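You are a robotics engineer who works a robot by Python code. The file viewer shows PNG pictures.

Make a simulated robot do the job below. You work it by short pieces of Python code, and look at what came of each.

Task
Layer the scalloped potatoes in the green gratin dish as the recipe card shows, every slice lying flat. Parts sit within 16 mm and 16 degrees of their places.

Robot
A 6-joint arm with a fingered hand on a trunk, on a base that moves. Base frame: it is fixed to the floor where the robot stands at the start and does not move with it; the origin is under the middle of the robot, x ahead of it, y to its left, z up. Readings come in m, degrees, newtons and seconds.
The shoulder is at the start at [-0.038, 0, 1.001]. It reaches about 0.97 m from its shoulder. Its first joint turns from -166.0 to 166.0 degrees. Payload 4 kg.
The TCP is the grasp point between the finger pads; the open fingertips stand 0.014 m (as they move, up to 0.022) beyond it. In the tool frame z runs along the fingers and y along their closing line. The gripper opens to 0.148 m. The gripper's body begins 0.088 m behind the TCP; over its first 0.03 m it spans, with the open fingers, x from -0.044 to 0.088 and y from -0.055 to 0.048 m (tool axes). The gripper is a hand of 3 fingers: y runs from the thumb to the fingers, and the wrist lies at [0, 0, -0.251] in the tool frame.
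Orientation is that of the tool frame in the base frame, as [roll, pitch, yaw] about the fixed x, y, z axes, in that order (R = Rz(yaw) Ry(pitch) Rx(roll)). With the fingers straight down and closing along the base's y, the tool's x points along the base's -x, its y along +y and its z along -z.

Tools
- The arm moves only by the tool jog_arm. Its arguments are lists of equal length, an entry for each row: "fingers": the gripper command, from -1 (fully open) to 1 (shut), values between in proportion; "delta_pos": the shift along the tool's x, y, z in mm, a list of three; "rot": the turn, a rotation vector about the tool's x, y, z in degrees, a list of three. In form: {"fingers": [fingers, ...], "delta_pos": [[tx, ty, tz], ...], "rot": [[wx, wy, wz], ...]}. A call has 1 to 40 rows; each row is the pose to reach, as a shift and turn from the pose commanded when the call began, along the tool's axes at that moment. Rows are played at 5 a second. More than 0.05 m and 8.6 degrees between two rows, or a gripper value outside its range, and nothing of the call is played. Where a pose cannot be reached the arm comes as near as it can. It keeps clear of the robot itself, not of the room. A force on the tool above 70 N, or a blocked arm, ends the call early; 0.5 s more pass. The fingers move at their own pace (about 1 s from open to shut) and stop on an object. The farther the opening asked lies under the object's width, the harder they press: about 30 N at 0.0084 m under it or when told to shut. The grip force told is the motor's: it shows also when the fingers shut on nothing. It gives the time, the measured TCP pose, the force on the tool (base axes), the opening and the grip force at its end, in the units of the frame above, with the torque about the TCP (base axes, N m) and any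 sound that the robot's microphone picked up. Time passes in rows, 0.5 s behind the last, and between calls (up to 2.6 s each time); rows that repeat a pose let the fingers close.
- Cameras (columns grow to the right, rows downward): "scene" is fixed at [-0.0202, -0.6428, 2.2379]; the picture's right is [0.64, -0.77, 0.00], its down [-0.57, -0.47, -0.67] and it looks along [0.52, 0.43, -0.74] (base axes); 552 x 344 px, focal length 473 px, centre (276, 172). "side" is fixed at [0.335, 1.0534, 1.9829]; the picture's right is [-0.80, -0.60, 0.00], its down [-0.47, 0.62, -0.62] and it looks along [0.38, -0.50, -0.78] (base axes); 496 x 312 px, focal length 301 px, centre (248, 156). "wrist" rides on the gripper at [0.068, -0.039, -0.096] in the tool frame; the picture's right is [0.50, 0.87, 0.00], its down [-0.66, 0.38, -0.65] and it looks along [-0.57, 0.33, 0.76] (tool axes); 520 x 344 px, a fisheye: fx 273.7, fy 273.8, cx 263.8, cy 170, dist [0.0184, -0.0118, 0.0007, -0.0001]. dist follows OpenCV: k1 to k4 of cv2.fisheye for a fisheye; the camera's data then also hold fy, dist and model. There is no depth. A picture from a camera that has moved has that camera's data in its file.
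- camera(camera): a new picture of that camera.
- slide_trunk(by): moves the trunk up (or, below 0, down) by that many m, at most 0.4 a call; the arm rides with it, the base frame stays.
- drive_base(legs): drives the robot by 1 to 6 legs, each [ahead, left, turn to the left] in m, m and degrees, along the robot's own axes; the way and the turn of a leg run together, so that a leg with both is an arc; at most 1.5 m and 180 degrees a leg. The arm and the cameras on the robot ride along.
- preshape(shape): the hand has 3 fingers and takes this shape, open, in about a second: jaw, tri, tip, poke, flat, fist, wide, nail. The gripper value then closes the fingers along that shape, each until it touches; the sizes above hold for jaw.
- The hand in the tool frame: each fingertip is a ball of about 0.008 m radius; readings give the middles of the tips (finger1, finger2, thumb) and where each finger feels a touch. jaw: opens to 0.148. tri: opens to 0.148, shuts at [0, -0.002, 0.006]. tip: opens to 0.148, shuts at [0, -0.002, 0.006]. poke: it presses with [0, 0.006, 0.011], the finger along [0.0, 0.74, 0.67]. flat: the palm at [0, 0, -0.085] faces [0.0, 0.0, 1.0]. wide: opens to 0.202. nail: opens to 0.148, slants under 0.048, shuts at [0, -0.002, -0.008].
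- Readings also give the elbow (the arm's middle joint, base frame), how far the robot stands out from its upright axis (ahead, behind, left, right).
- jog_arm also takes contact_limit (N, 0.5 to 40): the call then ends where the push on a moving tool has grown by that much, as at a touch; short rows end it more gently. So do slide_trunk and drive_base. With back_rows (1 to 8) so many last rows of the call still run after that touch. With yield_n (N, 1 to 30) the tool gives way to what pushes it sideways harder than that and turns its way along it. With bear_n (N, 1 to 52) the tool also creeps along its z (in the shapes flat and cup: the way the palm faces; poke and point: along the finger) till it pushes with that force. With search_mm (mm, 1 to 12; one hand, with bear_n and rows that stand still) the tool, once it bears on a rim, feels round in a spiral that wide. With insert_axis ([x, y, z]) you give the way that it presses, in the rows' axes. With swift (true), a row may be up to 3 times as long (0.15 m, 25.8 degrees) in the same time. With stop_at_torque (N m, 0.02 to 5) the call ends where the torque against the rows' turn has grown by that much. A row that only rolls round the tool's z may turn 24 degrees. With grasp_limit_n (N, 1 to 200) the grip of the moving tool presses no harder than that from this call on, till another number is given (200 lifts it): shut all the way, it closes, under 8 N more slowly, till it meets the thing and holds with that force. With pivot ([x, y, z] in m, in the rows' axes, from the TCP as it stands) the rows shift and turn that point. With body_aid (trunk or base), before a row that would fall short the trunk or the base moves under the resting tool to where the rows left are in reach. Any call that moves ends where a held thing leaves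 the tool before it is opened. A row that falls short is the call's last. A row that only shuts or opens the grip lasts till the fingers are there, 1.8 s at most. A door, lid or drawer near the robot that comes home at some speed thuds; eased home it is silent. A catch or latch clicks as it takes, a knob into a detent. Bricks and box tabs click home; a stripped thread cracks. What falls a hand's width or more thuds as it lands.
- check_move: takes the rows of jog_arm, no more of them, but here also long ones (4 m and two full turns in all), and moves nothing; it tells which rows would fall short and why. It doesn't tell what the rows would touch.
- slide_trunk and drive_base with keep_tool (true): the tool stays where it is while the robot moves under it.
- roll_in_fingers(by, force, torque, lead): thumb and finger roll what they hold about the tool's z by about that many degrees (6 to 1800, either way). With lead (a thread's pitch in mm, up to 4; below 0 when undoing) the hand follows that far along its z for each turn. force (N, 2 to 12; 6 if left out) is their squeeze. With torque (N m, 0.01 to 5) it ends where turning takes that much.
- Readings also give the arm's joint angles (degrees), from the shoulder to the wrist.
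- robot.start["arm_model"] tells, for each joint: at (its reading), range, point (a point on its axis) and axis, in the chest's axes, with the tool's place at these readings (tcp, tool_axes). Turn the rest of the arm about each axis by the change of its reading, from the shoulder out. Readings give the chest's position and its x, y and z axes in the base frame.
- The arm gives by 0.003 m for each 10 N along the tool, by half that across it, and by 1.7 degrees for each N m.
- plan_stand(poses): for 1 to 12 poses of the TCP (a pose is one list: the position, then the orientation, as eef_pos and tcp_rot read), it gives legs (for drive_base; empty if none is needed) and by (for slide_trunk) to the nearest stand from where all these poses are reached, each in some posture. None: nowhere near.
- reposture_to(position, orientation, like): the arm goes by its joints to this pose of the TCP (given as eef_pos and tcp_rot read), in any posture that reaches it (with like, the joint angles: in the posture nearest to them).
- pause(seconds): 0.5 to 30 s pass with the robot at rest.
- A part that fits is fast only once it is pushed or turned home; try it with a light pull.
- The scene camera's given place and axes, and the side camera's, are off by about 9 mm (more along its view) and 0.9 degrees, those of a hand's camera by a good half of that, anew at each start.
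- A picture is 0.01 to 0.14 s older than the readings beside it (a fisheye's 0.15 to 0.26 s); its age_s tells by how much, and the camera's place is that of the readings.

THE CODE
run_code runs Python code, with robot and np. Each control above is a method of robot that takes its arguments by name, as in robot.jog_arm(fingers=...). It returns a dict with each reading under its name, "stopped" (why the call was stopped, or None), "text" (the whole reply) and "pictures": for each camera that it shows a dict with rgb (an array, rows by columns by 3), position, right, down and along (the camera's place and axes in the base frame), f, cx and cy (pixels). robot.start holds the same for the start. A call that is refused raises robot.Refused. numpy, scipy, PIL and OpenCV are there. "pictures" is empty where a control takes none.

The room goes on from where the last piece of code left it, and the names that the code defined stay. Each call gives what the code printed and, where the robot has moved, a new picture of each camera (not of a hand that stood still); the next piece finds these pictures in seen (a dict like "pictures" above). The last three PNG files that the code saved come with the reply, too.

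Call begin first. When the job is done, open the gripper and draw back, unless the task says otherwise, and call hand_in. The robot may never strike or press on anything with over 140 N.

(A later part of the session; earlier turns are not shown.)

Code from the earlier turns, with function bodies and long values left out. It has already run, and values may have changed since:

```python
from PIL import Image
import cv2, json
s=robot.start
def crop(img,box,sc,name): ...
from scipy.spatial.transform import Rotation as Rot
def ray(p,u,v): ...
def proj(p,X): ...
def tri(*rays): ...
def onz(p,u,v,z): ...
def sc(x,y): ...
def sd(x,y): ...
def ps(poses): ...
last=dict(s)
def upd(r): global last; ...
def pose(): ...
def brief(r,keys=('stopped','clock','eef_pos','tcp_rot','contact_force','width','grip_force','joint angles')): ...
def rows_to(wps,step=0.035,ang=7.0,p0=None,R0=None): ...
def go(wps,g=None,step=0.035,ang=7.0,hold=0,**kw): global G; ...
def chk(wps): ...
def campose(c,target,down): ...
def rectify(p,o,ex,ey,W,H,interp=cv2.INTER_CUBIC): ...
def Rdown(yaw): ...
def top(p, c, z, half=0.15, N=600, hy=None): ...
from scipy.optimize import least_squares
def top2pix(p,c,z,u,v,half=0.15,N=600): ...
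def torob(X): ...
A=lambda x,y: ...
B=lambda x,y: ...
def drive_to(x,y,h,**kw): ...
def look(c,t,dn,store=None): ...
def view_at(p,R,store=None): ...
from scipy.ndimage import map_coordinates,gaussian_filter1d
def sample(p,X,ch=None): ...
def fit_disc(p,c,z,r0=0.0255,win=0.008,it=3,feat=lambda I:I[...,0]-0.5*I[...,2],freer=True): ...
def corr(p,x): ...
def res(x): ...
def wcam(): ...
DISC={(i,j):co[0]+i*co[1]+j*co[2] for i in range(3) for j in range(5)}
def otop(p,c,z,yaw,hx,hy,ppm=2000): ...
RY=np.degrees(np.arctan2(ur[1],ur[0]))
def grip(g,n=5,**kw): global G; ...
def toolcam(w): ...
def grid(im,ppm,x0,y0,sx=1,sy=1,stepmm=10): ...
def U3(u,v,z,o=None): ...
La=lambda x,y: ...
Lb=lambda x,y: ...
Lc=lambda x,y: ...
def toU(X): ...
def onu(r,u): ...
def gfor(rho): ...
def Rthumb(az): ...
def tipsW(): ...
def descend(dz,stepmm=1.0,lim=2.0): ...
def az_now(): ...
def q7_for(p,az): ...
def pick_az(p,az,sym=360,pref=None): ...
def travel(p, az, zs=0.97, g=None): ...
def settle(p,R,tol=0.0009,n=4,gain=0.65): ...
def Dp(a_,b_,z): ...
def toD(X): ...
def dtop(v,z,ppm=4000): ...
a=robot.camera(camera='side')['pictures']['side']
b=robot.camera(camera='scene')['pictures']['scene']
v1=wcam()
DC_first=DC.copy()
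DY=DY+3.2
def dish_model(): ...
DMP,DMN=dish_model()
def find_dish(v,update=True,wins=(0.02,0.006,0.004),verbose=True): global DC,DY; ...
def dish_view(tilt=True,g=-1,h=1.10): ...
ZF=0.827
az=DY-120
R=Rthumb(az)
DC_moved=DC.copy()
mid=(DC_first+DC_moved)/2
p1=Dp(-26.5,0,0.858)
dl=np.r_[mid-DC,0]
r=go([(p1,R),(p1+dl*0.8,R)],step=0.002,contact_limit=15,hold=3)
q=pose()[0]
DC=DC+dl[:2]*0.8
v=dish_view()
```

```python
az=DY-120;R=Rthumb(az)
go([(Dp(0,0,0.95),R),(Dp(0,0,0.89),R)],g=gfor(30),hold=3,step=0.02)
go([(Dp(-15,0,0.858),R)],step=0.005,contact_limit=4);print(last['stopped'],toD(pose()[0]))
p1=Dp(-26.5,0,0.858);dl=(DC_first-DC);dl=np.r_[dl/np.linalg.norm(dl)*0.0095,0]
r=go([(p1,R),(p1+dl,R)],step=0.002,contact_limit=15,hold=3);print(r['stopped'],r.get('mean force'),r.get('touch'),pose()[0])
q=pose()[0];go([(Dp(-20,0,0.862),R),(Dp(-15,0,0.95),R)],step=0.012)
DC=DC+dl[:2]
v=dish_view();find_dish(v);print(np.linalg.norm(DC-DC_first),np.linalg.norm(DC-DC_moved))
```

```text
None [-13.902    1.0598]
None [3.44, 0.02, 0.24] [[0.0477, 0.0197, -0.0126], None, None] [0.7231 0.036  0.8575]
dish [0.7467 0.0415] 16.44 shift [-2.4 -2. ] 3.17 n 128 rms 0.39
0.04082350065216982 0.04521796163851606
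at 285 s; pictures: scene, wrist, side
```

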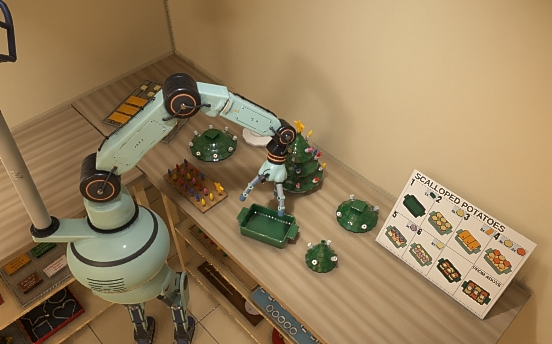

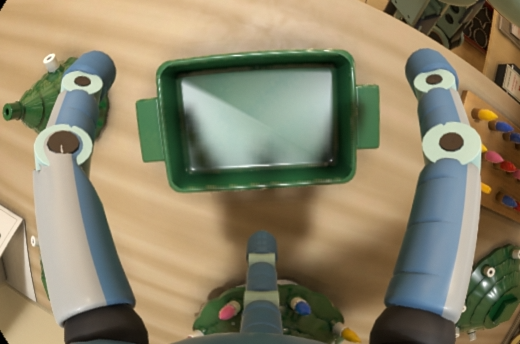

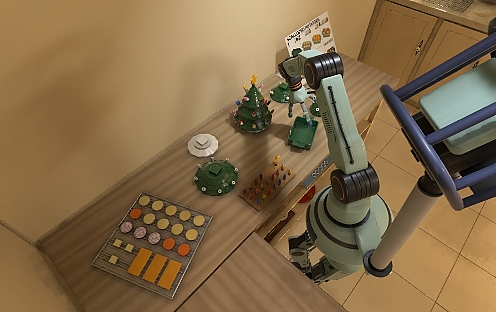

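```python
def near_fit(v,c,z,r0=0.024,**kw):
    f=fit_disc(v,c,z,r0=r0,win=0.007,freer=False,**kw);return f
def hover(c,az,rho=36,z=0.90):
    travel(np.r_[c,z],az,g=gfor(rho));upd(robot.pause(seconds=0.5));return wcam()
def lower_grip(c,az,zc=0.8385,rho=35.5,rho_g=30.2,lim=6):
    R=Rthumb(az)
    go([(np.r_[c,zc+0.006+0.013],R)],g=gfor(rho),step=0.015,hold=1);e=settle(np.r_[c,zc+0.006+0.011],R)
    r=go([(np.r_[c,zc+0.006],R)],step=0.001,contact_limit=2.5)
    print('down',e,bool(r['stopped']),np.round((pose()[0]-np.r_[c,zc+0.006])*1000,1),r.get('touch'))
    return r
def close(rho_g=30.2,lim=6):
    r=grip(gfor(rho_g),6,grasp_limit_n=lim);print('closed',r['width'],r['grip_force'],r.get('touch'),r.get('mean force'),r['eef_pos']);return r
def lift(dz=0.06):
    p,R=pose();r=go([(p+[0,0,0.012],R)],step=0.004);r2=go([(p+[0,0,dz],R)],step=0.015,hold=2)
    print('lifted',r['stopped'],r2['stopped'],r2['width'],r2['grip_force'],r2.get('touch'));return r2
c=DISC[(1,0)];az=pick_az(c,RY-60,120,pref=-95)
v=hover(c,az);f=near_fit(v,c,0.8395);print(az,f,(f[0]-c)*1000)
r=lower_grip(c,az)
```

```text
-43.574184879099434 (array([0.8238, 0.7845]), 0.024, np.float64(1.0)) [-1.4366 -0.2424]
down [0.8 1.2 0. ] False [-0.5 -0.5  1. ] [[0.0332, 0.0136, 0.0137], None, None]
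at 297 s; pictures: scene, wrist, side
```

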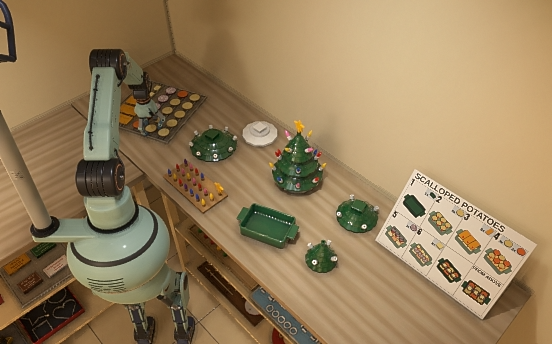

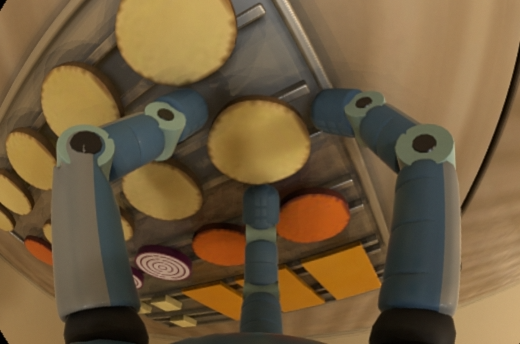

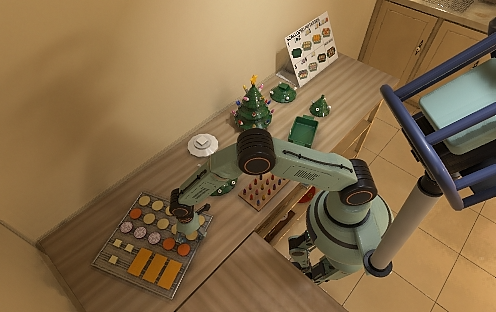

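```python
r=grip(gfor(33.0),3,grasp_limit_n=6);print(r['width'],r.get('touch'),r['eef_pos'])
p,R=pose();r=go([([p[0],p[1],0.8432],R)],step=0.0006,contact_limit=2.0);print(r['stopped'],r['eef_pos'],r.get('touch'),r['contact_force'])
close();print(last['fingertips']);w1=wcam()
lift();w2=wcam()
def held_fit(w,r0=0.024):
    tc=toolcam(w);out=[]
    return tc
Image.fromarray(np.hstack([cv2.resize(q['rgb'][50:250,140:380],None,fx=3,fy=3,interpolation=cv2.INTER_CUBIC) for q in (w1,w2)])).save('a.png')
```

```text
0.0502 [[0.0318, 0.0181, 0.0128], None, None] [0.8249, 0.7842, 0.8452]
stopped in row 3: the force on the tool changed by as much as was asked; the commanded pose now lies on the row's line, as far along as the tool got [0.8248, 0.7841, 0.8454] [[0.0311, 0.0177, 0.0131], None, None] [0.0, -1.1, 1.3]
closed 0.0474 5.8 [[0.021, 0.0119, 0.0048], [-0.0202, 0.0134, 0.0045], [-0.0005, -0.0252, 0.0069]] [0.01, 0.04, -0.11] [0.8249, 0.7842, 0.8453]
[[0.0253, 0.0157, 0.005], [-0.0271, 0.0146, 0.0049], [0.0007, -0.0307, 0.0062]]
lifted None None 0.0473 6.1 [[0.0204, 0.012, 0.0047], [-0.0213, 0.0129, 0.0055], [0.0005, -0.024, 0.006]]
at 304 s; pictures: scene, wrist, side, a.png
```

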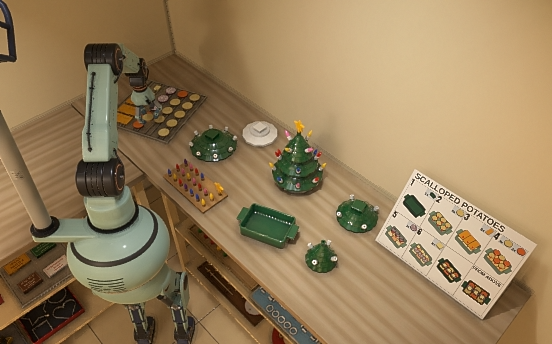

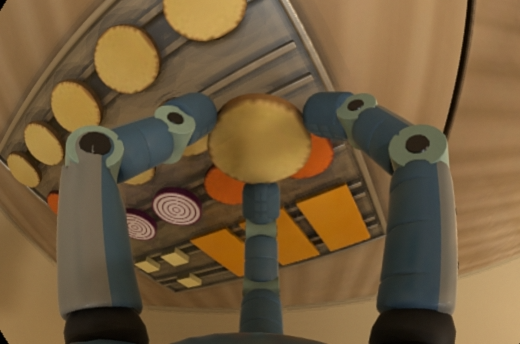

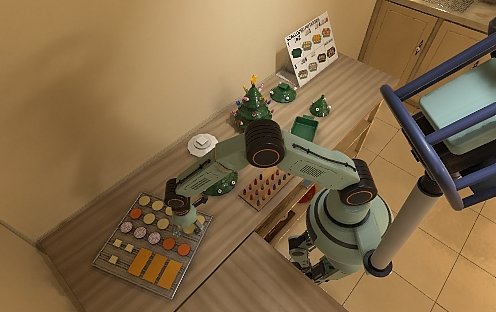

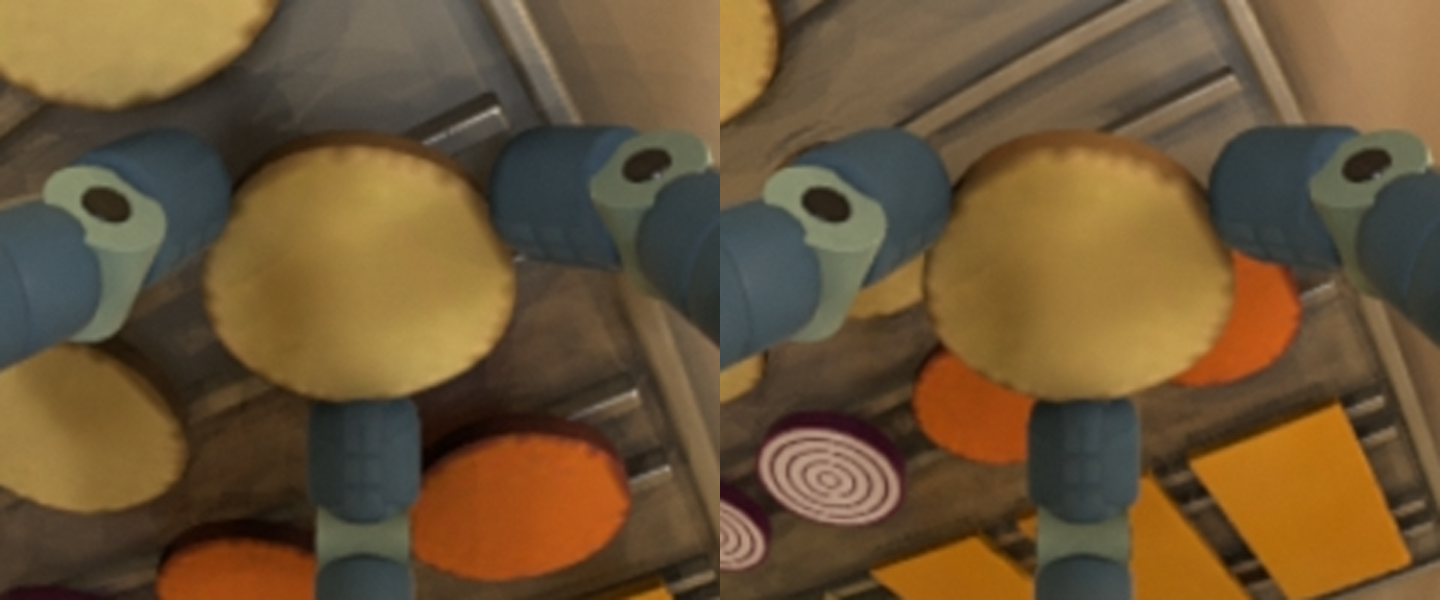

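```python
def carry(a_,b_,azrel,z=0.96,sym=120,pref=-80):
    p=Dp(a_,b_,z);az=pick_az(p,DY+azrel,sym,pref=pref);azr=az-DY
    travel(p,az);upd(robot.pause(seconds=0.5));v=wcam()
    f=find_dish(v,update=False)
    print('carry',last['width'],last['grip_force'],last.get('touch'))
    if f is None or np.linalg.norm(f[0]-DC)>0.003 or abs(f[1]-DY)>1.5: raise RuntimeError('dish moved?')
    return azr,v
def put(a_,b_,azr,zs,clear=0.001,rho_o=34.5,tip=0.014):
    R=Rthumb(DY+azr);zt=zs+tip+clear
    go([(Dp(a_,b_,0.888),R)],step=0.02,hold=1);e=settle(Dp(a_,b_,0.885),R,tol=0.0012)
    if zt+0.006<0.88:
        r=go([(Dp(a_,b_,zt+0.006),R)],step=0.004,contact_limit=3)
        if r['stopped']: print('EARLY STOP',r['eef_pos'],r.get('touch'));return False
    r=go([(Dp(a_,b_,zt),R)],step=0.001,contact_limit=2.5)
    print('put',e,bool(r['stopped']),np.round(toD(pose()[0]),1),round(pose()[0][2]-zt,4),r.get('touch'))
    if pose()[0][2]-zt>0.004: return False
    return release(rho_o)
def release(rho_o=34.5):
    r=grip(gfor(rho_o),4);print('open',r['width'],r.get('touch'),r.get('mean force'))
    p,R=pose();r=go([(p+[0,0,0.012],R)],step=0.004);r=go([([p[0],p[1],0.93],R)],step=0.02)
    return True
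azr,v=carry(14,21,-180)
ok=put(14,21,azr,ZF)
if ok:
    v=dish_view();find_dish(v);Image.fromarray(dtop(v,ZF+0.006)).save('a.png')
```

```text
dish [0.7471 0.0406] 16.53 shift [ 0.2 -1. ] 0.09 n 73 rms 0.85
carry 0.0469 5.8 [[0.0215, 0.0114, 0.0052], [-0.0224, 0.0119, 0.0051], [0.0004, -0.0248, 0.0064]]
put [-0.2 -1.  -0.6] False [12.6 20. ] 0.0006 [[0.0203, 0.0122, 0.0066], [-0.0225, 0.0133, 0.0062], [-0.0007, -0.0257, 0.0053]]
open 0.0524 None [0.07, -0.04, 0.14]
dish [0.7467 0.0416] 16.44 shift [0.  0.1] -0.01 n 151 rms 0.34
at 323 s; pictures: scene, wrist, side, a.png
```

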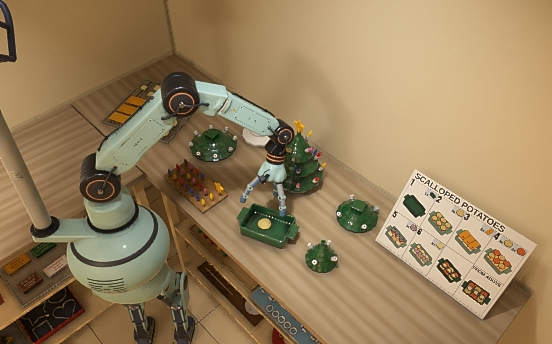

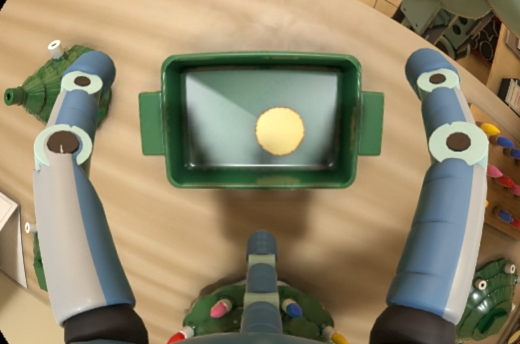

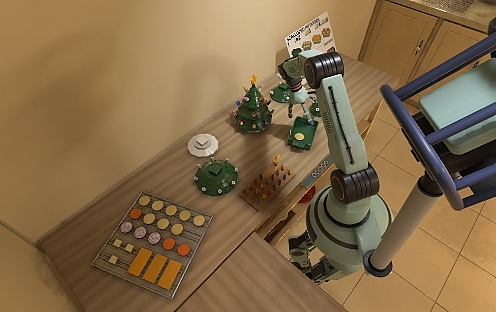

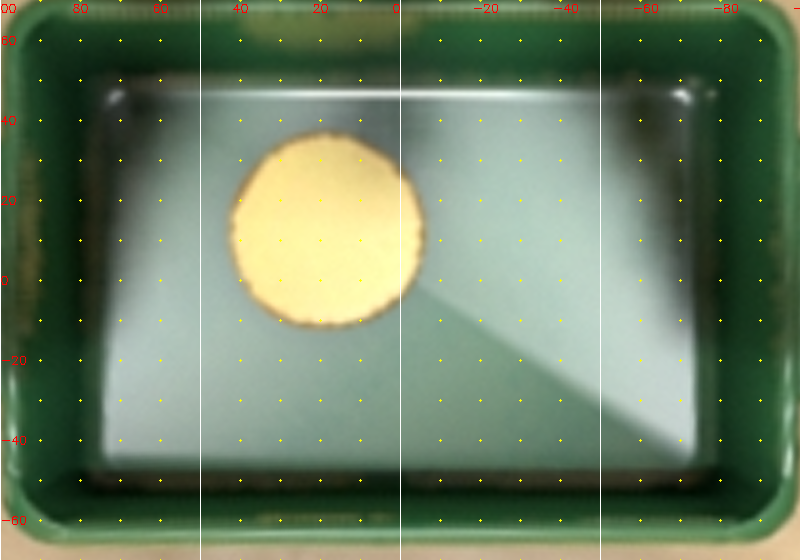

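```python
Image.fromarray(grid(otop(v,DC,0.87,DY,0.25,0.3,2000),2000,300,250,-1,-1)).save('b.png')
F2=np.array([-0.0709,0.0415,0.006])
def Rpush(azf,t=25):
    # finger2 points to azimuth azf and is the lowest
    R=Rthumb(azf-120);d=np.radians(azf)
    return Rot.from_rotvec(np.radians(t)*np.array([-np.sin(d),np.cos(d),0]))*R
def tipgo(P,R,F=F2,**kw): return go([(np.array(q)-R.apply(F),R) for q in P],**kw)
def tipsettle(P,R,F=F2,**kw): return settle(np.array(P)-R.apply(F),R,**kw)
def tipnow(F=F2): p,R=pose();return p+R.apply(F)
R=Rpush(DY);print(R.apply(np.array([F2,[0.0709,0.0415,0.006],[0,-0.082,0.006],[0,0,-0.251]])-F2),np.degrees((R.inv()*pose()[1]).magnitude()))
def ddisc(v,ab,z,**kw):
    f=fit_disc(v,Dp(*ab,0)[:2],z,r0=0.024,win=0.010,freer=False,**kw)
    return (None,0) if f is None else (toD(f[0]),f[2])
print(ddisc(v,(12,18),ZF+0.006))
def push(c,tgt,zs,gap=5,reach=31.3,h=0.0092,azf=None,lim=3.0):
    c=np.array(c,float);tgt=np.array(tgt,float);d=(tgt-c)/np.linalg.norm(tgt-c)
    R=Rpush(DY if azf is None else azf);s0=c-d*(reach+gap);s1=tgt-d*reach;z=zs+h
    if tipnow()[2]<0.885: tipgo([np.r_[tipnow()[:2],0.89]],R,step=0.02)
    tipgo([Dp(*s0,0.89),Dp(*s0,z+0.012)],R,step=0.02,hold=1,g=-1);e=tipsettle(Dp(*s0,z+0.009),R)
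    r=tipgo([Dp(*s0,z)],R,step=0.001,contact_limit=2.5)
    e2=np.round((tipnow()-Dp(*s0,z))*1000,1)
    if r['stopped'] and e2[2]>1.5: print('blocked',e2,r.get('touch'));tipgo([Dp(*s0,0.89)],R,step=0.02);return False
    r=tipgo([Dp(*s1,z)],R,step=0.002,contact_limit=lim)
    print('push',e,e2,bool(r['stopped']),np.round((tipnow()-Dp(*s1,z))*1000,1),r.get('touch'))
    q=tipnow();bk=Dp(*(toD(q)-d*2),q[2]+0.004);tipgo([bk],R,step=0.003);tipgo([np.r_[bk[:2],0.89]],R,step=0.02)
    return True
```

```text
[[ 0.      0.      0.    ]
 [-0.1268  0.0365  0.0519]
 [-0.0868 -0.1002  0.052 ]
 [ 0.0329  0.0092  0.2676]] 1.0410696752131479
(array([11.978 , 18.2628]), np.float64(0.9861111111111112))
at 323 s; pictures: b.png
```

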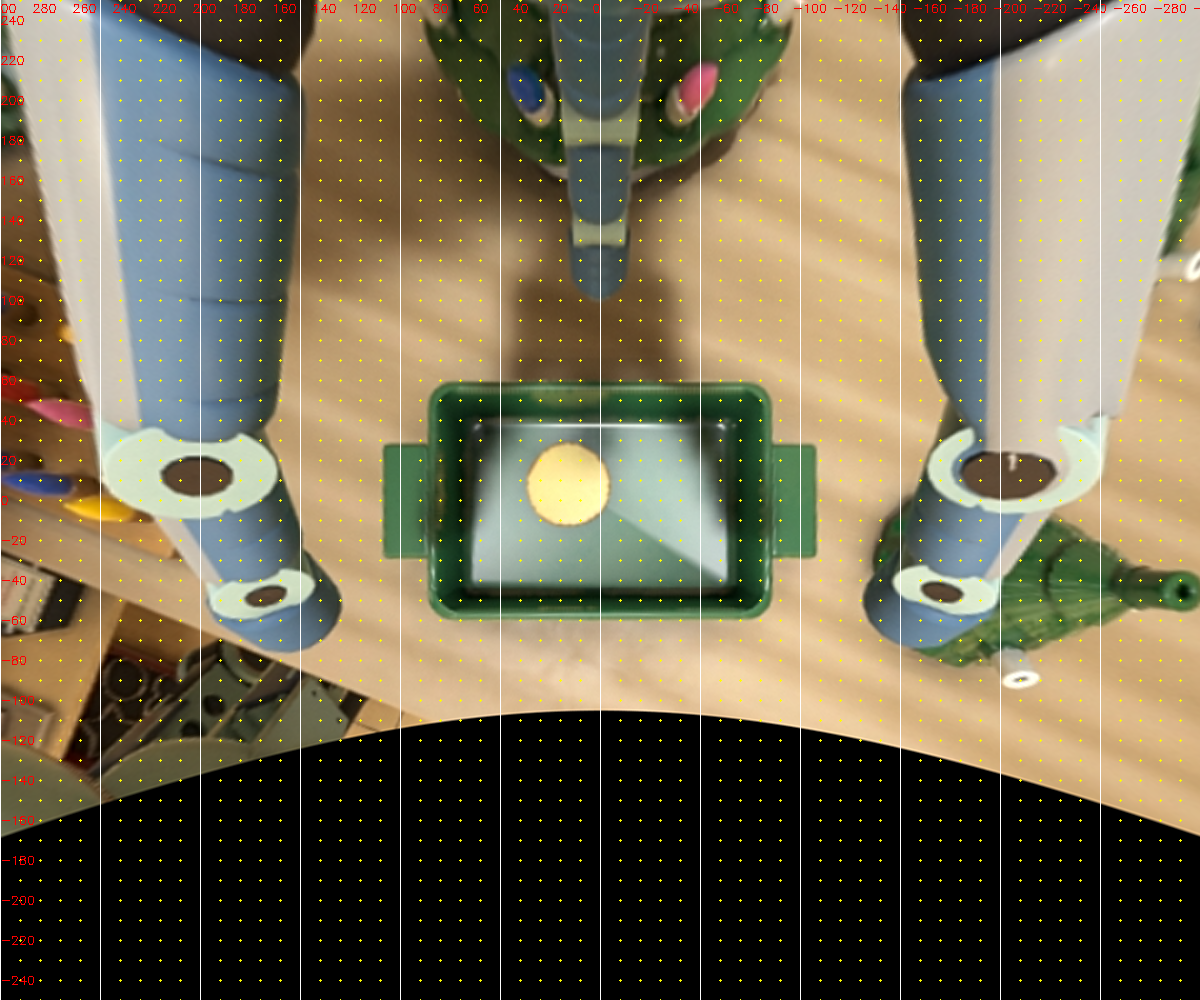

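```python
push((12,18.3),(27,54),ZF)
v=dish_view();find_dish(v);print(ddisc(v,(27,54),ZF+0.006));Image.fromarray(dtop(v,ZF+0.006)).save('a.png')
```

```text
push [-1.  -0.2  0.2] [1.5 0.7 0.4] False [-1.3  0.5 -1.2] None
dish [0.7476 0.0418] 16.37 shift [ 0.9 -0.1] -0.07 n 110 rms 0.35
(array([27.6577, 51.8828]), np.float64(0.8611111111111112))
at 339 s; pictures: scene, wrist, side, a.png
```

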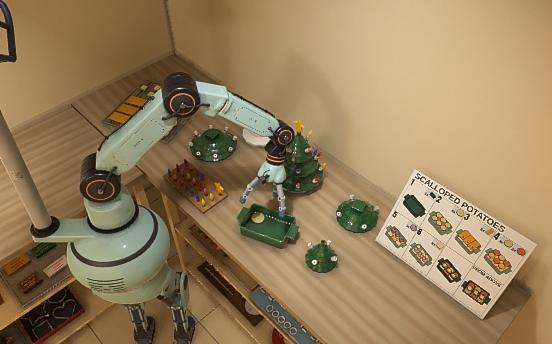

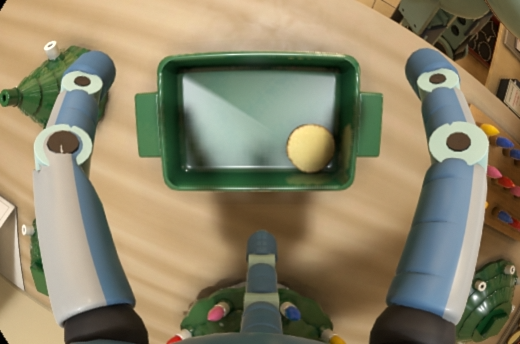

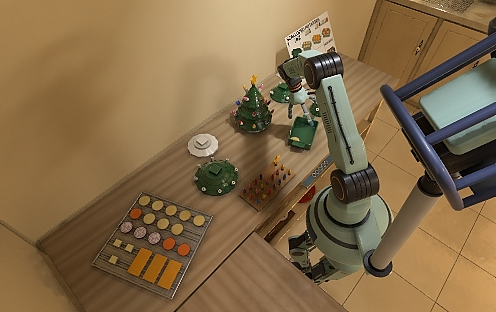

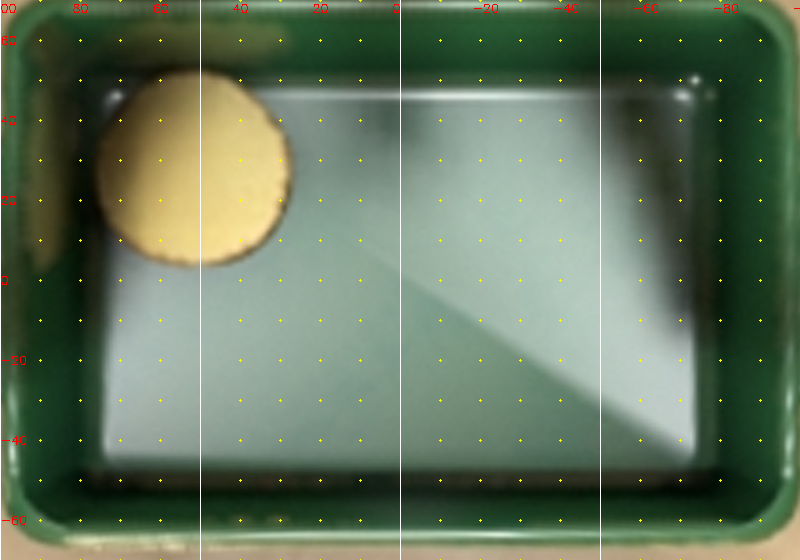

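```python
def pick(c,azrel=-60,zc=0.838,ztop=0.8395,rho=35.5,fit=True,sym=120,feat=None):
    az=pick_az(c,RY+azrel,sym,pref=-95)
    v=hover(c,az)
    if fit:
        f=near_fit(v,c,ztop,**({'feat':feat} if feat else {}))
        print('seen',None if f is None else (np.round((f[0]-c)*1000,1),round(f[2],2)))
        if f is None or f[2]<0.45 or np.linalg.norm(f[0]-c)>0.005: raise RuntimeError('piece not where expected')
        c=(np.array(c)+f[0])/2 if fit is True else f[0]
    r=lower_grip(c,az,zc=zc,rho=rho)
    if pose()[0][2]-0.006>ztop+0.0008: raise RuntimeError('too high')
    close();r=lift()
    if r['grip_force']<3 or not r.get('touch'): raise RuntimeError('no hold')
def place_corner(a0,b0,tgt,zs,clear=0.001):
    azr,v=carry(a0,b0,-180 if a0>0 else -120)
    if not put(a0,b0,azr,zs,clear): raise RuntimeError('put')
    v=dish_view();find_dish(v);c,q=ddisc(v,(a0,b0),zs+0.006);print('lies at',c,q)
    if q<0.55: Image.fromarray(dtop(v,zs+0.006)).save('a.png');raise RuntimeError('unsure')
    push(c,tgt,zs)
    v=dish_view();find_dish(v);print('now',ddisc(v,tgt,zs+0.006));Image.fromarray(dtop(v,zs+0.006)).save('a.png');return v
pick(DISC[(1,1)])
v=place_corner(-13,16,(-27,54),ZF)
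```

```text
seen (array([ 0. , -0.3]), np.float64(1.0))
down [-1.  -1.7  0.8] False [-0.9  0.8 -1.2] None
closed 0.0463 5.9 [[0.0205, 0.0127, 0.005], [-0.0214, 0.0134, 0.0054], [0.0001, -0.0243, 0.0056]] [-0.1, 0.13, -0.01] [0.8874, 0.8041, 0.843]
lifted None None 0.0463 6.0 [[0.0208, 0.0129, 0.0043], [-0.0208, 0.0131, 0.0055], [0.0003, -0.0239, 0.0061]]
dish [0.7495 0.0427] 16.53 shift [2.1 0.4] 0.15 n 49 rms 0.73
carry 0.0461 5.6 [[0.0208, 0.0127, 0.0064], [-0.021, 0.0126, 0.0047], [0.0, -0.0239, 0.0061]]
put [ 0.2  0.7 -0.1] False [-12.3  13.9] 0.0002 [[0.0209, 0.013, 0.005], [-0.0213, 0.0133, 0.0056], [-0.0004, -0.0241, 0.0059]]
open 0.0529 None [0.17, 0.19, 0.14]
dish [0.7467 0.0425] 16.57 shift [-0.7  0.9] 0.19 n 130 rms 0.44
lies at [-12.7221  13.2414] 0.9722222222222222
push [ 0.7 -0.3 -0.2] [0.1 0.7 0. ] False [-1.3  1.1 -0.7] None
dish [0.7471 0.0415] 16.56 shift [ 0.2 -1.1] -0.0 n 137 rms 0.42
now (array([-26.1675,  55.8486]), np.float64(0.9166666666666666))
at 389 s; pictures: scene, wrist, side, a.png
```

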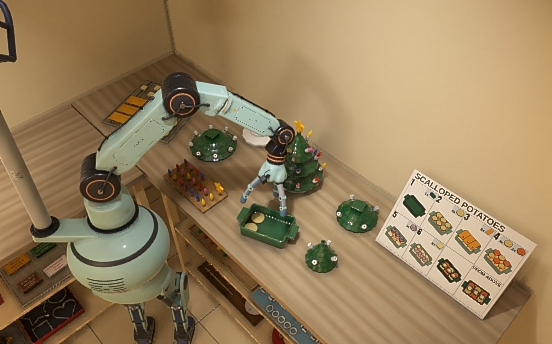

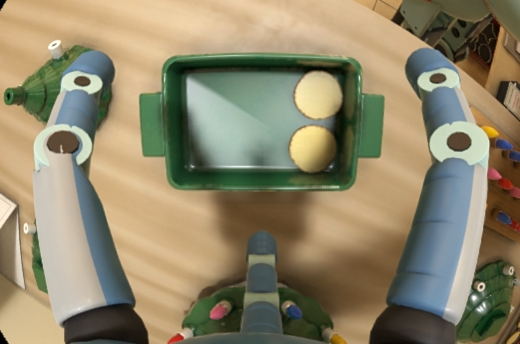

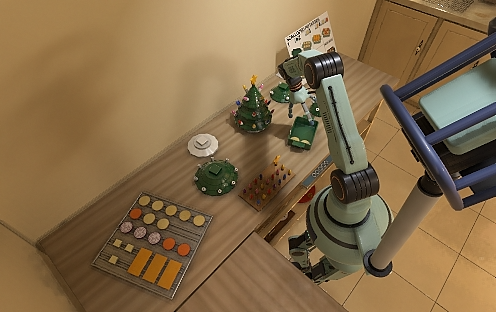

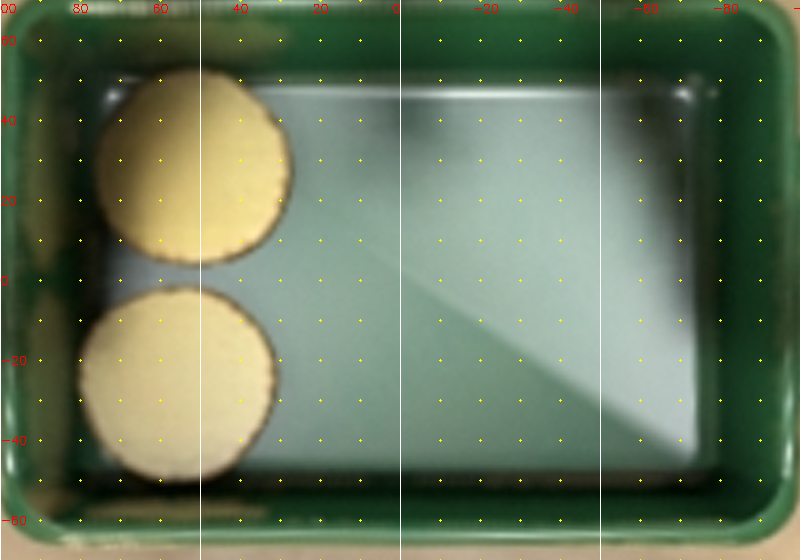

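```python
pick(DISC[(0,0)],zc=0.839,rho=35)
v=place_corner(14,-18,(27,-54),ZF)
```

```text
seen (array([-0.1, -1. ]), np.float64(1.0))
down [-0.6 -0.5  0.2] False [-0.2  0.5 -0.3] None
closed 0.0463 6.1 [[0.022, 0.013, 0.0064], [-0.0214, 0.0125, 0.0055], [0.0, -0.0254, 0.0066]] [0.09, -0.05, -0.25] [0.8435, 0.7218, 0.8447]
lifted None None 0.0463 6.1 [[0.0212, 0.0136, 0.0056], [-0.0214, 0.0132, 0.0058], [-0.0006, -0.0253, 0.0063]]
dish [0.7477 0.04  ] 15.04 shift [ 0.1 -1.6] -1.52 n 41 rms 0.54
carry 0.0463 5.9 [[0.0223, 0.0135, 0.0063], [-0.0215, 0.0128, 0.0051], [-0.0004, -0.0234, 0.0061]]
Traceback (most recent call last):
  File "code41", line 3, in <module>
    v=place_corner(14,-18,(27,-54),ZF)
  File "code40", line 15, in place_corner
    azr,v=carry(a0,b0,-180 if a0>0 else -120)
          ~~~~~^^^^^^^^^^^^^^^^^^^^^^^^^^^^^^
  File "code37", line 7, in carry
    if f is None or np.linalg.norm(f[0]-DC)>0.003 or abs(f[1]-DY)>1.5: raise RuntimeError('dish moved?')
                                                                       ^^^^^^^^^^^^^^^^^^^^^^^^^^^^^^^^^
RuntimeError: dish moved?
at 411 s; pictures: scene, wrist, side
```

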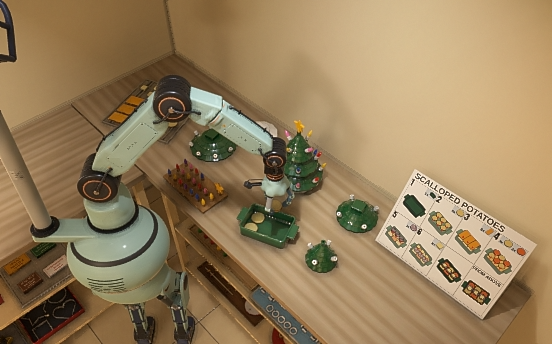

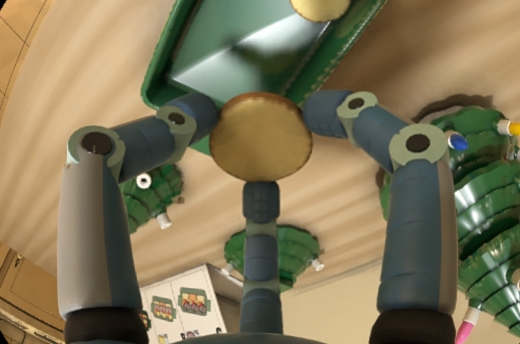

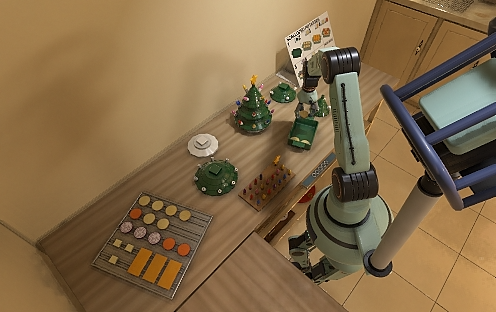

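```python
def carry(a_,b_,azrel,z=0.945,sym=120,pref=-80):
    p=Dp(a_,b_,z);az=pick_az(p,DY+azrel,sym,pref=pref);azr=az-DY
    travel(p,az);upd(robot.pause(seconds=0.5));v=wcam()
    f=find_dish(v,update=False)
    print('carry',last['width'],last['grip_force'])
    if not last.get('touch') or last['grip_force']<2: raise RuntimeError('nothing held')
    if f is None or np.linalg.norm(f[0]-DC)>0.004 or abs(f[1]-DY)>3: raise RuntimeError('dish moved?')
    return azr,v
v=place_corner(14,-18,(27,-54),ZF)
```

```text
dish [0.7477 0.0405] 15.33 shift [ 0.2 -1.1] -1.23 n 45 rms 0.5
carry 0.0461 5.9
put [ 0.  -0.3  0.2] False [ 13.3 -17.1] -0.0001 [[0.0219, 0.0132, 0.0063], [-0.0212, 0.0131, 0.005], [0.0001, -0.0243, 0.0052]]
open 0.0533 None [-0.15, -0.03, 0.09]
dish [0.7472 0.0417] 16.44 shift [0.1 0.2] -0.13 n 133 rms 0.39
lies at [ 12.7984 -17.6528] 0.9861111111111112
push [-0.6 -0.3 -0.4] [ 0.6 -1.7  1. ] False [-0.3  1.2 -0.9] None
dish [0.7464 0.0439] 16.42 shift [-0.2  2.3] -0.01 n 134 rms 0.39
now (array([ 28.5361, -52.8527]), np.float64(0.8194444444444444))
at 441 s; pictures: scene, wrist, side, a.png
```

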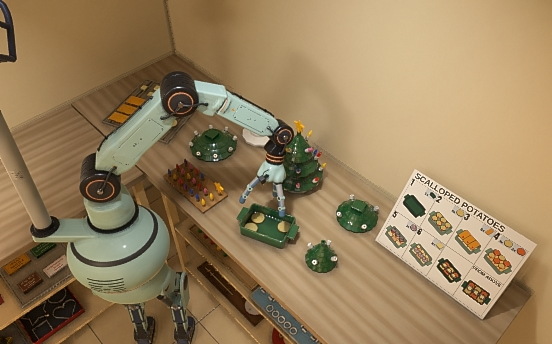

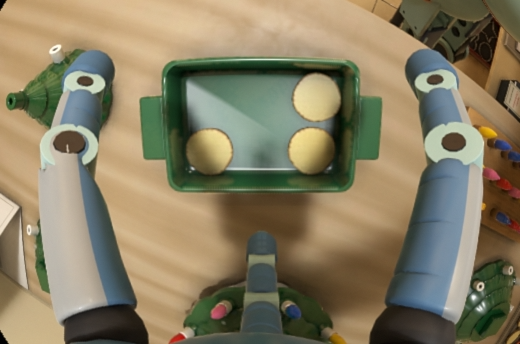

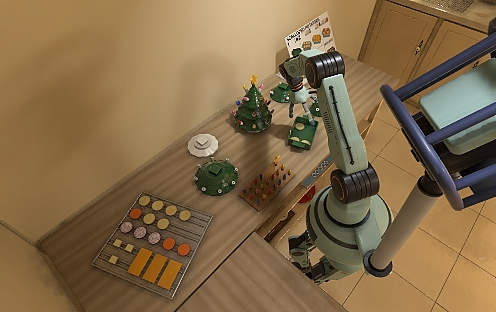

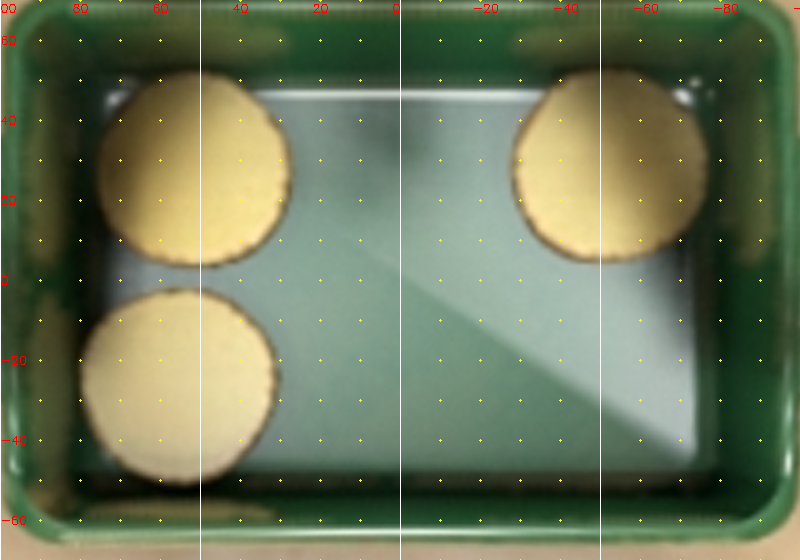

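```python
DC=np.array([0.7470,0.0422]);DY=16.45
pick(DISC[(0,1)],zc=0.8385)
v=place_corner(-13,-15,(-27,-54),ZF)
```

```text
seen (array([ 0.3, -0.5]), np.float64(1.0))
down [ 0.1 -0.  -0.4] False [-0.6 -1.6  2.5] None
Traceback (most recent call last):
  File "code43", line 3, in <module>
    pick(DISC[(0,1)],zc=0.8385)
    ~~~~^^^^^^^^^^^^^^^^^^^^^^^
  File "code40", line 11, in pick
    if pose()[0][2]-0.006>ztop+0.0008: raise RuntimeError('too high')
                                       ^^^^^^^^^^^^^^^^^^^^^^^^^^^^^^
RuntimeError: too high
at 451 s; pictures: scene, wrist, side
```

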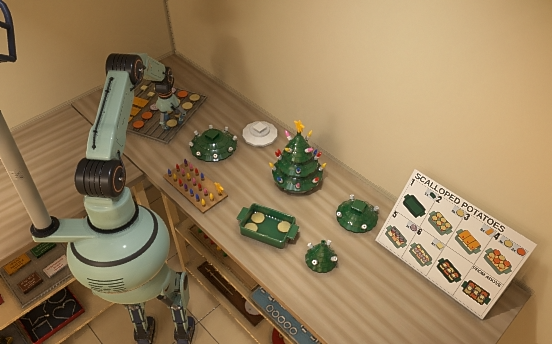

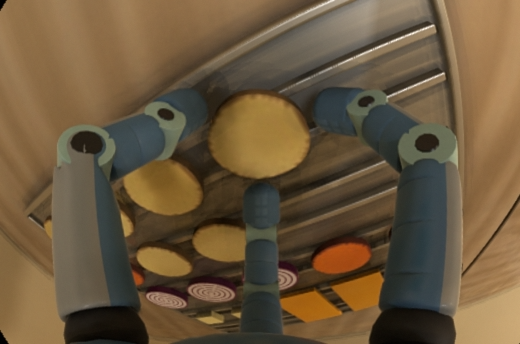

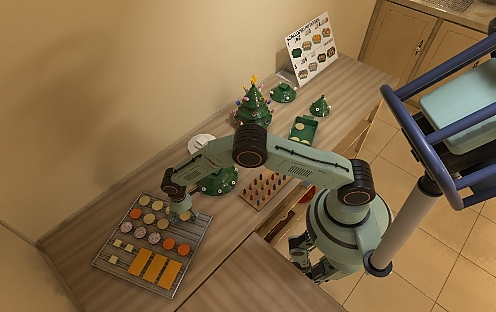

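```python
def fine(p,R,tolz=0.0008,tolxy=0.0015,n=3,lim=2.5):
    p=np.array(p,float);r=last
    for i in range(n):
        q,Q=pose();e=p-q
        if abs(e[2])<tolz and np.linalg.norm(e[:2])<tolxy: break
        r=go([(q+e*[0.5,0.5,0.8],Q)],step=0.0008,contact_limit=lim,hold=1)
        if r['stopped']: break
    return r
def lower_grip(c,az,zc=0.8385,rho=35.5):
    R=Rthumb(az);P=np.r_[c,zc+0.006]
    go([(P+[0,0,0.016],R)],g=gfor(rho),step=0.015,hold=1);e=settle(P+[0,0,0.011],R)
    r=go([(P,R)],step=0.001,contact_limit=2.5)
    if not r['stopped']: r=fine(P,R)
    print('down',e,bool(r['stopped']),np.round((pose()[0]-P)*1000,1),r.get('touch'))
    return r
r=fine(np.r_[DISC[(0,1)],0.8445],pose()[1]);print(r['stopped'],r['eef_pos'],r.get('touch'))
assert pose()[0][2]<0.8462
close();lift()
v=place_corner(-13,-15,(-27,-54),ZF)
```

```text
None [0.9055, 0.7397, 0.8422] None
closed 0.047 6.6 [[0.0216, 0.0128, 0.0051], [-0.0211, 0.0129, 0.0057], [-0.0007, -0.0244, 0.0058]] [-0.02, -0.01, -0.03] [0.9058, 0.7394, 0.8421]
lifted None None 0.047 6.6 [[0.0217, 0.0127, 0.0055], [-0.0206, 0.0123, 0.0049], [-0.0006, -0.0235, 0.0058]]
dish [0.7473 0.0439] 16.67 shift [0.7 1.6] 0.22 n 54 rms 0.48
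carry 0.0468 5.8
put [ 0.7 -0.1 -1.2] False [-13.1 -16.6] 0.0003 [[0.0208, 0.0138, 0.0048], [-0.022, 0.0136, 0.0065], [0.0004, -0.0236, 0.0063]]
open 0.0532 None [0.28, -0.14, -0.16]
dish [0.7473 0.0428] 16.47 shift [0.5 0.5] 0.02 n 143 rms 0.33
lies at [-13.836  -14.7262] 0.9027777777777778
push [ 0.2 -0.   0.1] [ 0.4 -0.3 -0.4] False [ 0.9  1.6 -0.5] None
dish [0.7474 0.0432] 16.35 shift [0.2 0.4] -0.13 n 145 rms 0.39
now (array([-26.9103, -53.9853]), np.float64(0.9166666666666666))
at 494 s; pictures: scene, wrist, side, a.png
```

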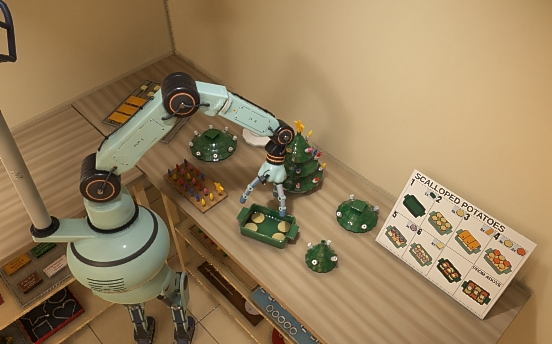

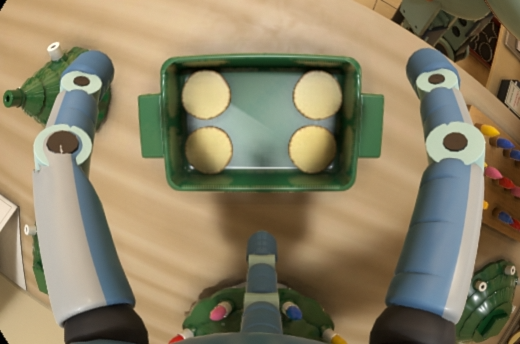

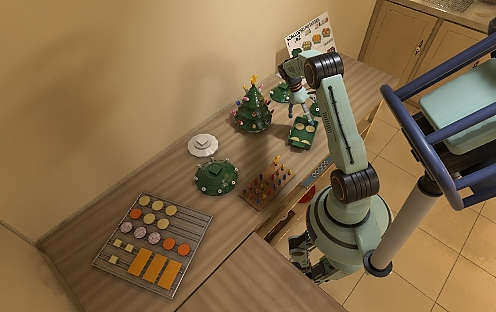

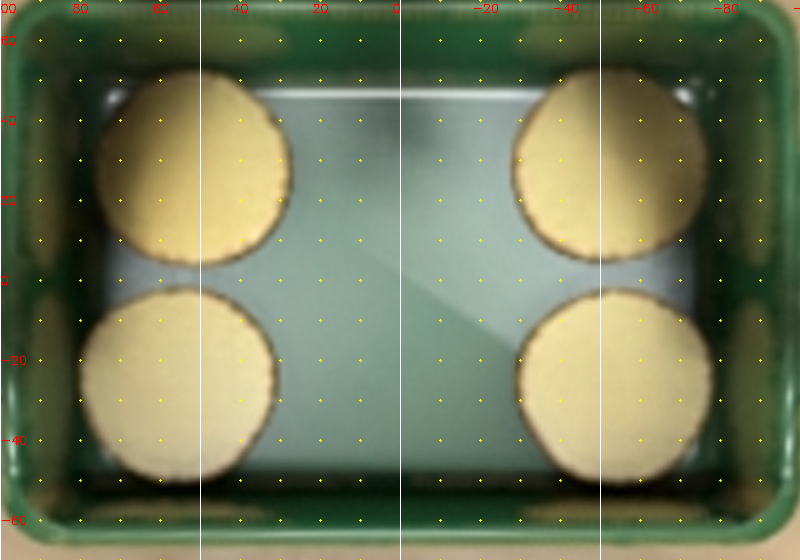

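```python
pick(DISC[(0,2)],zc=0.838)
print(last['joint angles'])
azr,v=carry(15,0,-180)
assert put(15,0,azr,ZF+0.006,0.001)
v=dish_view();find_dish(v);c,q=ddisc(v,(15,0),ZF+0.006);print('lies at',c,q)
Image.fromarray(dtop(v,ZF+0.006)).save('b.png')
assert q>0.7
push(c,(30,0),ZF)
v=dish_view();find_dish(v);print('now',ddisc(v,(30,0),ZF+0.006));Image.fromarray(dtop(v,ZF+0.006)).save('a.png')
```

```text
seen (array([ 0.5, -1.3]), np.float64(0.96))
down [-0.5 -0.2  0.5] False [ 0.6 -1.3 -0.1] None
closed 0.0462 4.8 [[0.0203, 0.0142, 0.006], [-0.0217, 0.0128, 0.0064], [0.0003, -0.0234, 0.0061]] [-0.13, -0.03, 0.04] [0.9702, 0.7571, 0.8441]
lifted None None 0.047 5.7 [[0.0209, 0.0136, 0.0046], [-0.0227, 0.0127, 0.0046], [0.0004, -0.0244, 0.0053]]
[8.8, 58.7, 0.0, 53.3, 1.2, 62.5, -105.9]
dish [0.747  0.0388] 16.12 shift [-1.6 -4.1] -0.22 n 58 rms 0.57
carry 0.046 6.3
Traceback (most recent call last):
  File "code45", line 4, in <module>
    azr,v=carry(15,0,-180)
          ~~~~~^^^^^^^^^^^
  File "code42", line 8, in carry
    if f is None or np.linalg.norm(f[0]-DC)>0.004 or abs(f[1]-DY)>3: raise RuntimeError('dish moved?')
                                                                     ^^^^^^^^^^^^^^^^^^^^^^^^^^^^^^^^^
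RuntimeError: dish moved?
at 517 s; pictures: scene, wrist, side
```

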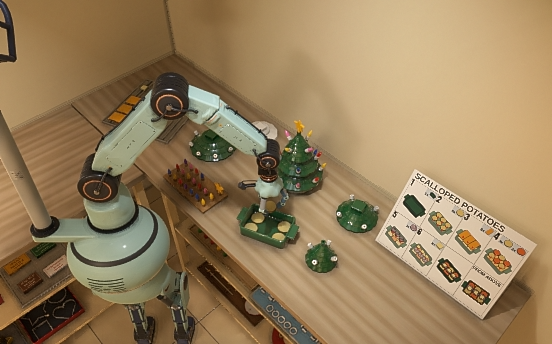

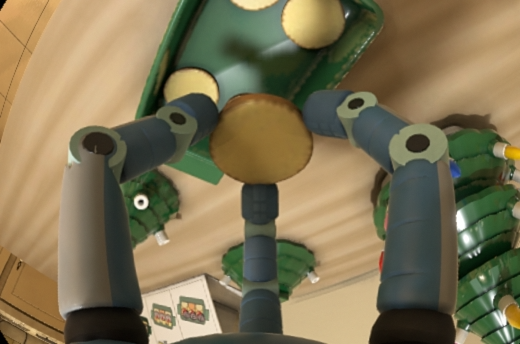

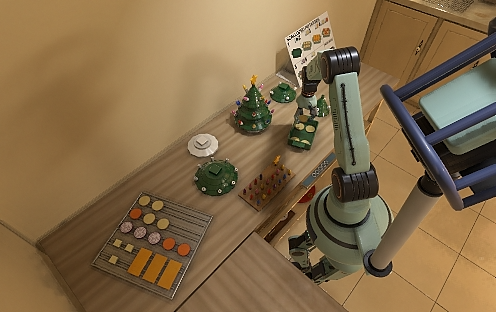

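```python
L1=[(27.7,51.9),(-26.2,55.8),(28.5,-52.9),(-26.9,-54)]
v=wcam()
print([ddisc(v,q,ZF+0.006) for q in L1])
ims=[np.hstack([dtop(v,0.868),dtop(v,ZF+0.006)])]
R=pose()[1];go([(Dp(15,0,0.90),R)],step=0.02,hold=1);print(settle(Dp(15,0,0.895),R));upd(robot.pause(seconds=0.5))
v=wcam();find_dish(v,update=False);print([ddisc(v,q,ZF+0.006) for q in L1])
ims+=[np.hstack([dtop(v,0.868),dtop(v,ZF+0.006)])]
Image.fromarray(np.vstack(ims)).save('a.png')
```

```text
[(array([26.6272, 49.8946]), np.float64(0.6527777777777778)), (array([-27.2567,  53.2369]), np.float64(0.2638888888888889)), (array([ 27.6318, -52.8168]), np.float64(0.3055555555555556)), (array([-27.9426, -55.567 ]), np.float64(0.6388888888888888))]
[ 0.8 -0.4  0. ]
dish [0.7475 0.0394] 16.78 shift [-1.  -3.7] 0.43 n 77 rms 0.66
[(array([26.7646, 49.9164]), np.float64(0.8472222222222222)), (array([-26.7157,  53.4579]), np.float64(0.3611111111111111)), (array([ 28.0364, -54.2366]), np.float64(0.3333333333333333)), (array([-26.9159, -55.0102]), np.float64(0.375))]
at 521 s; pictures: scene, wrist, side, a.png
```

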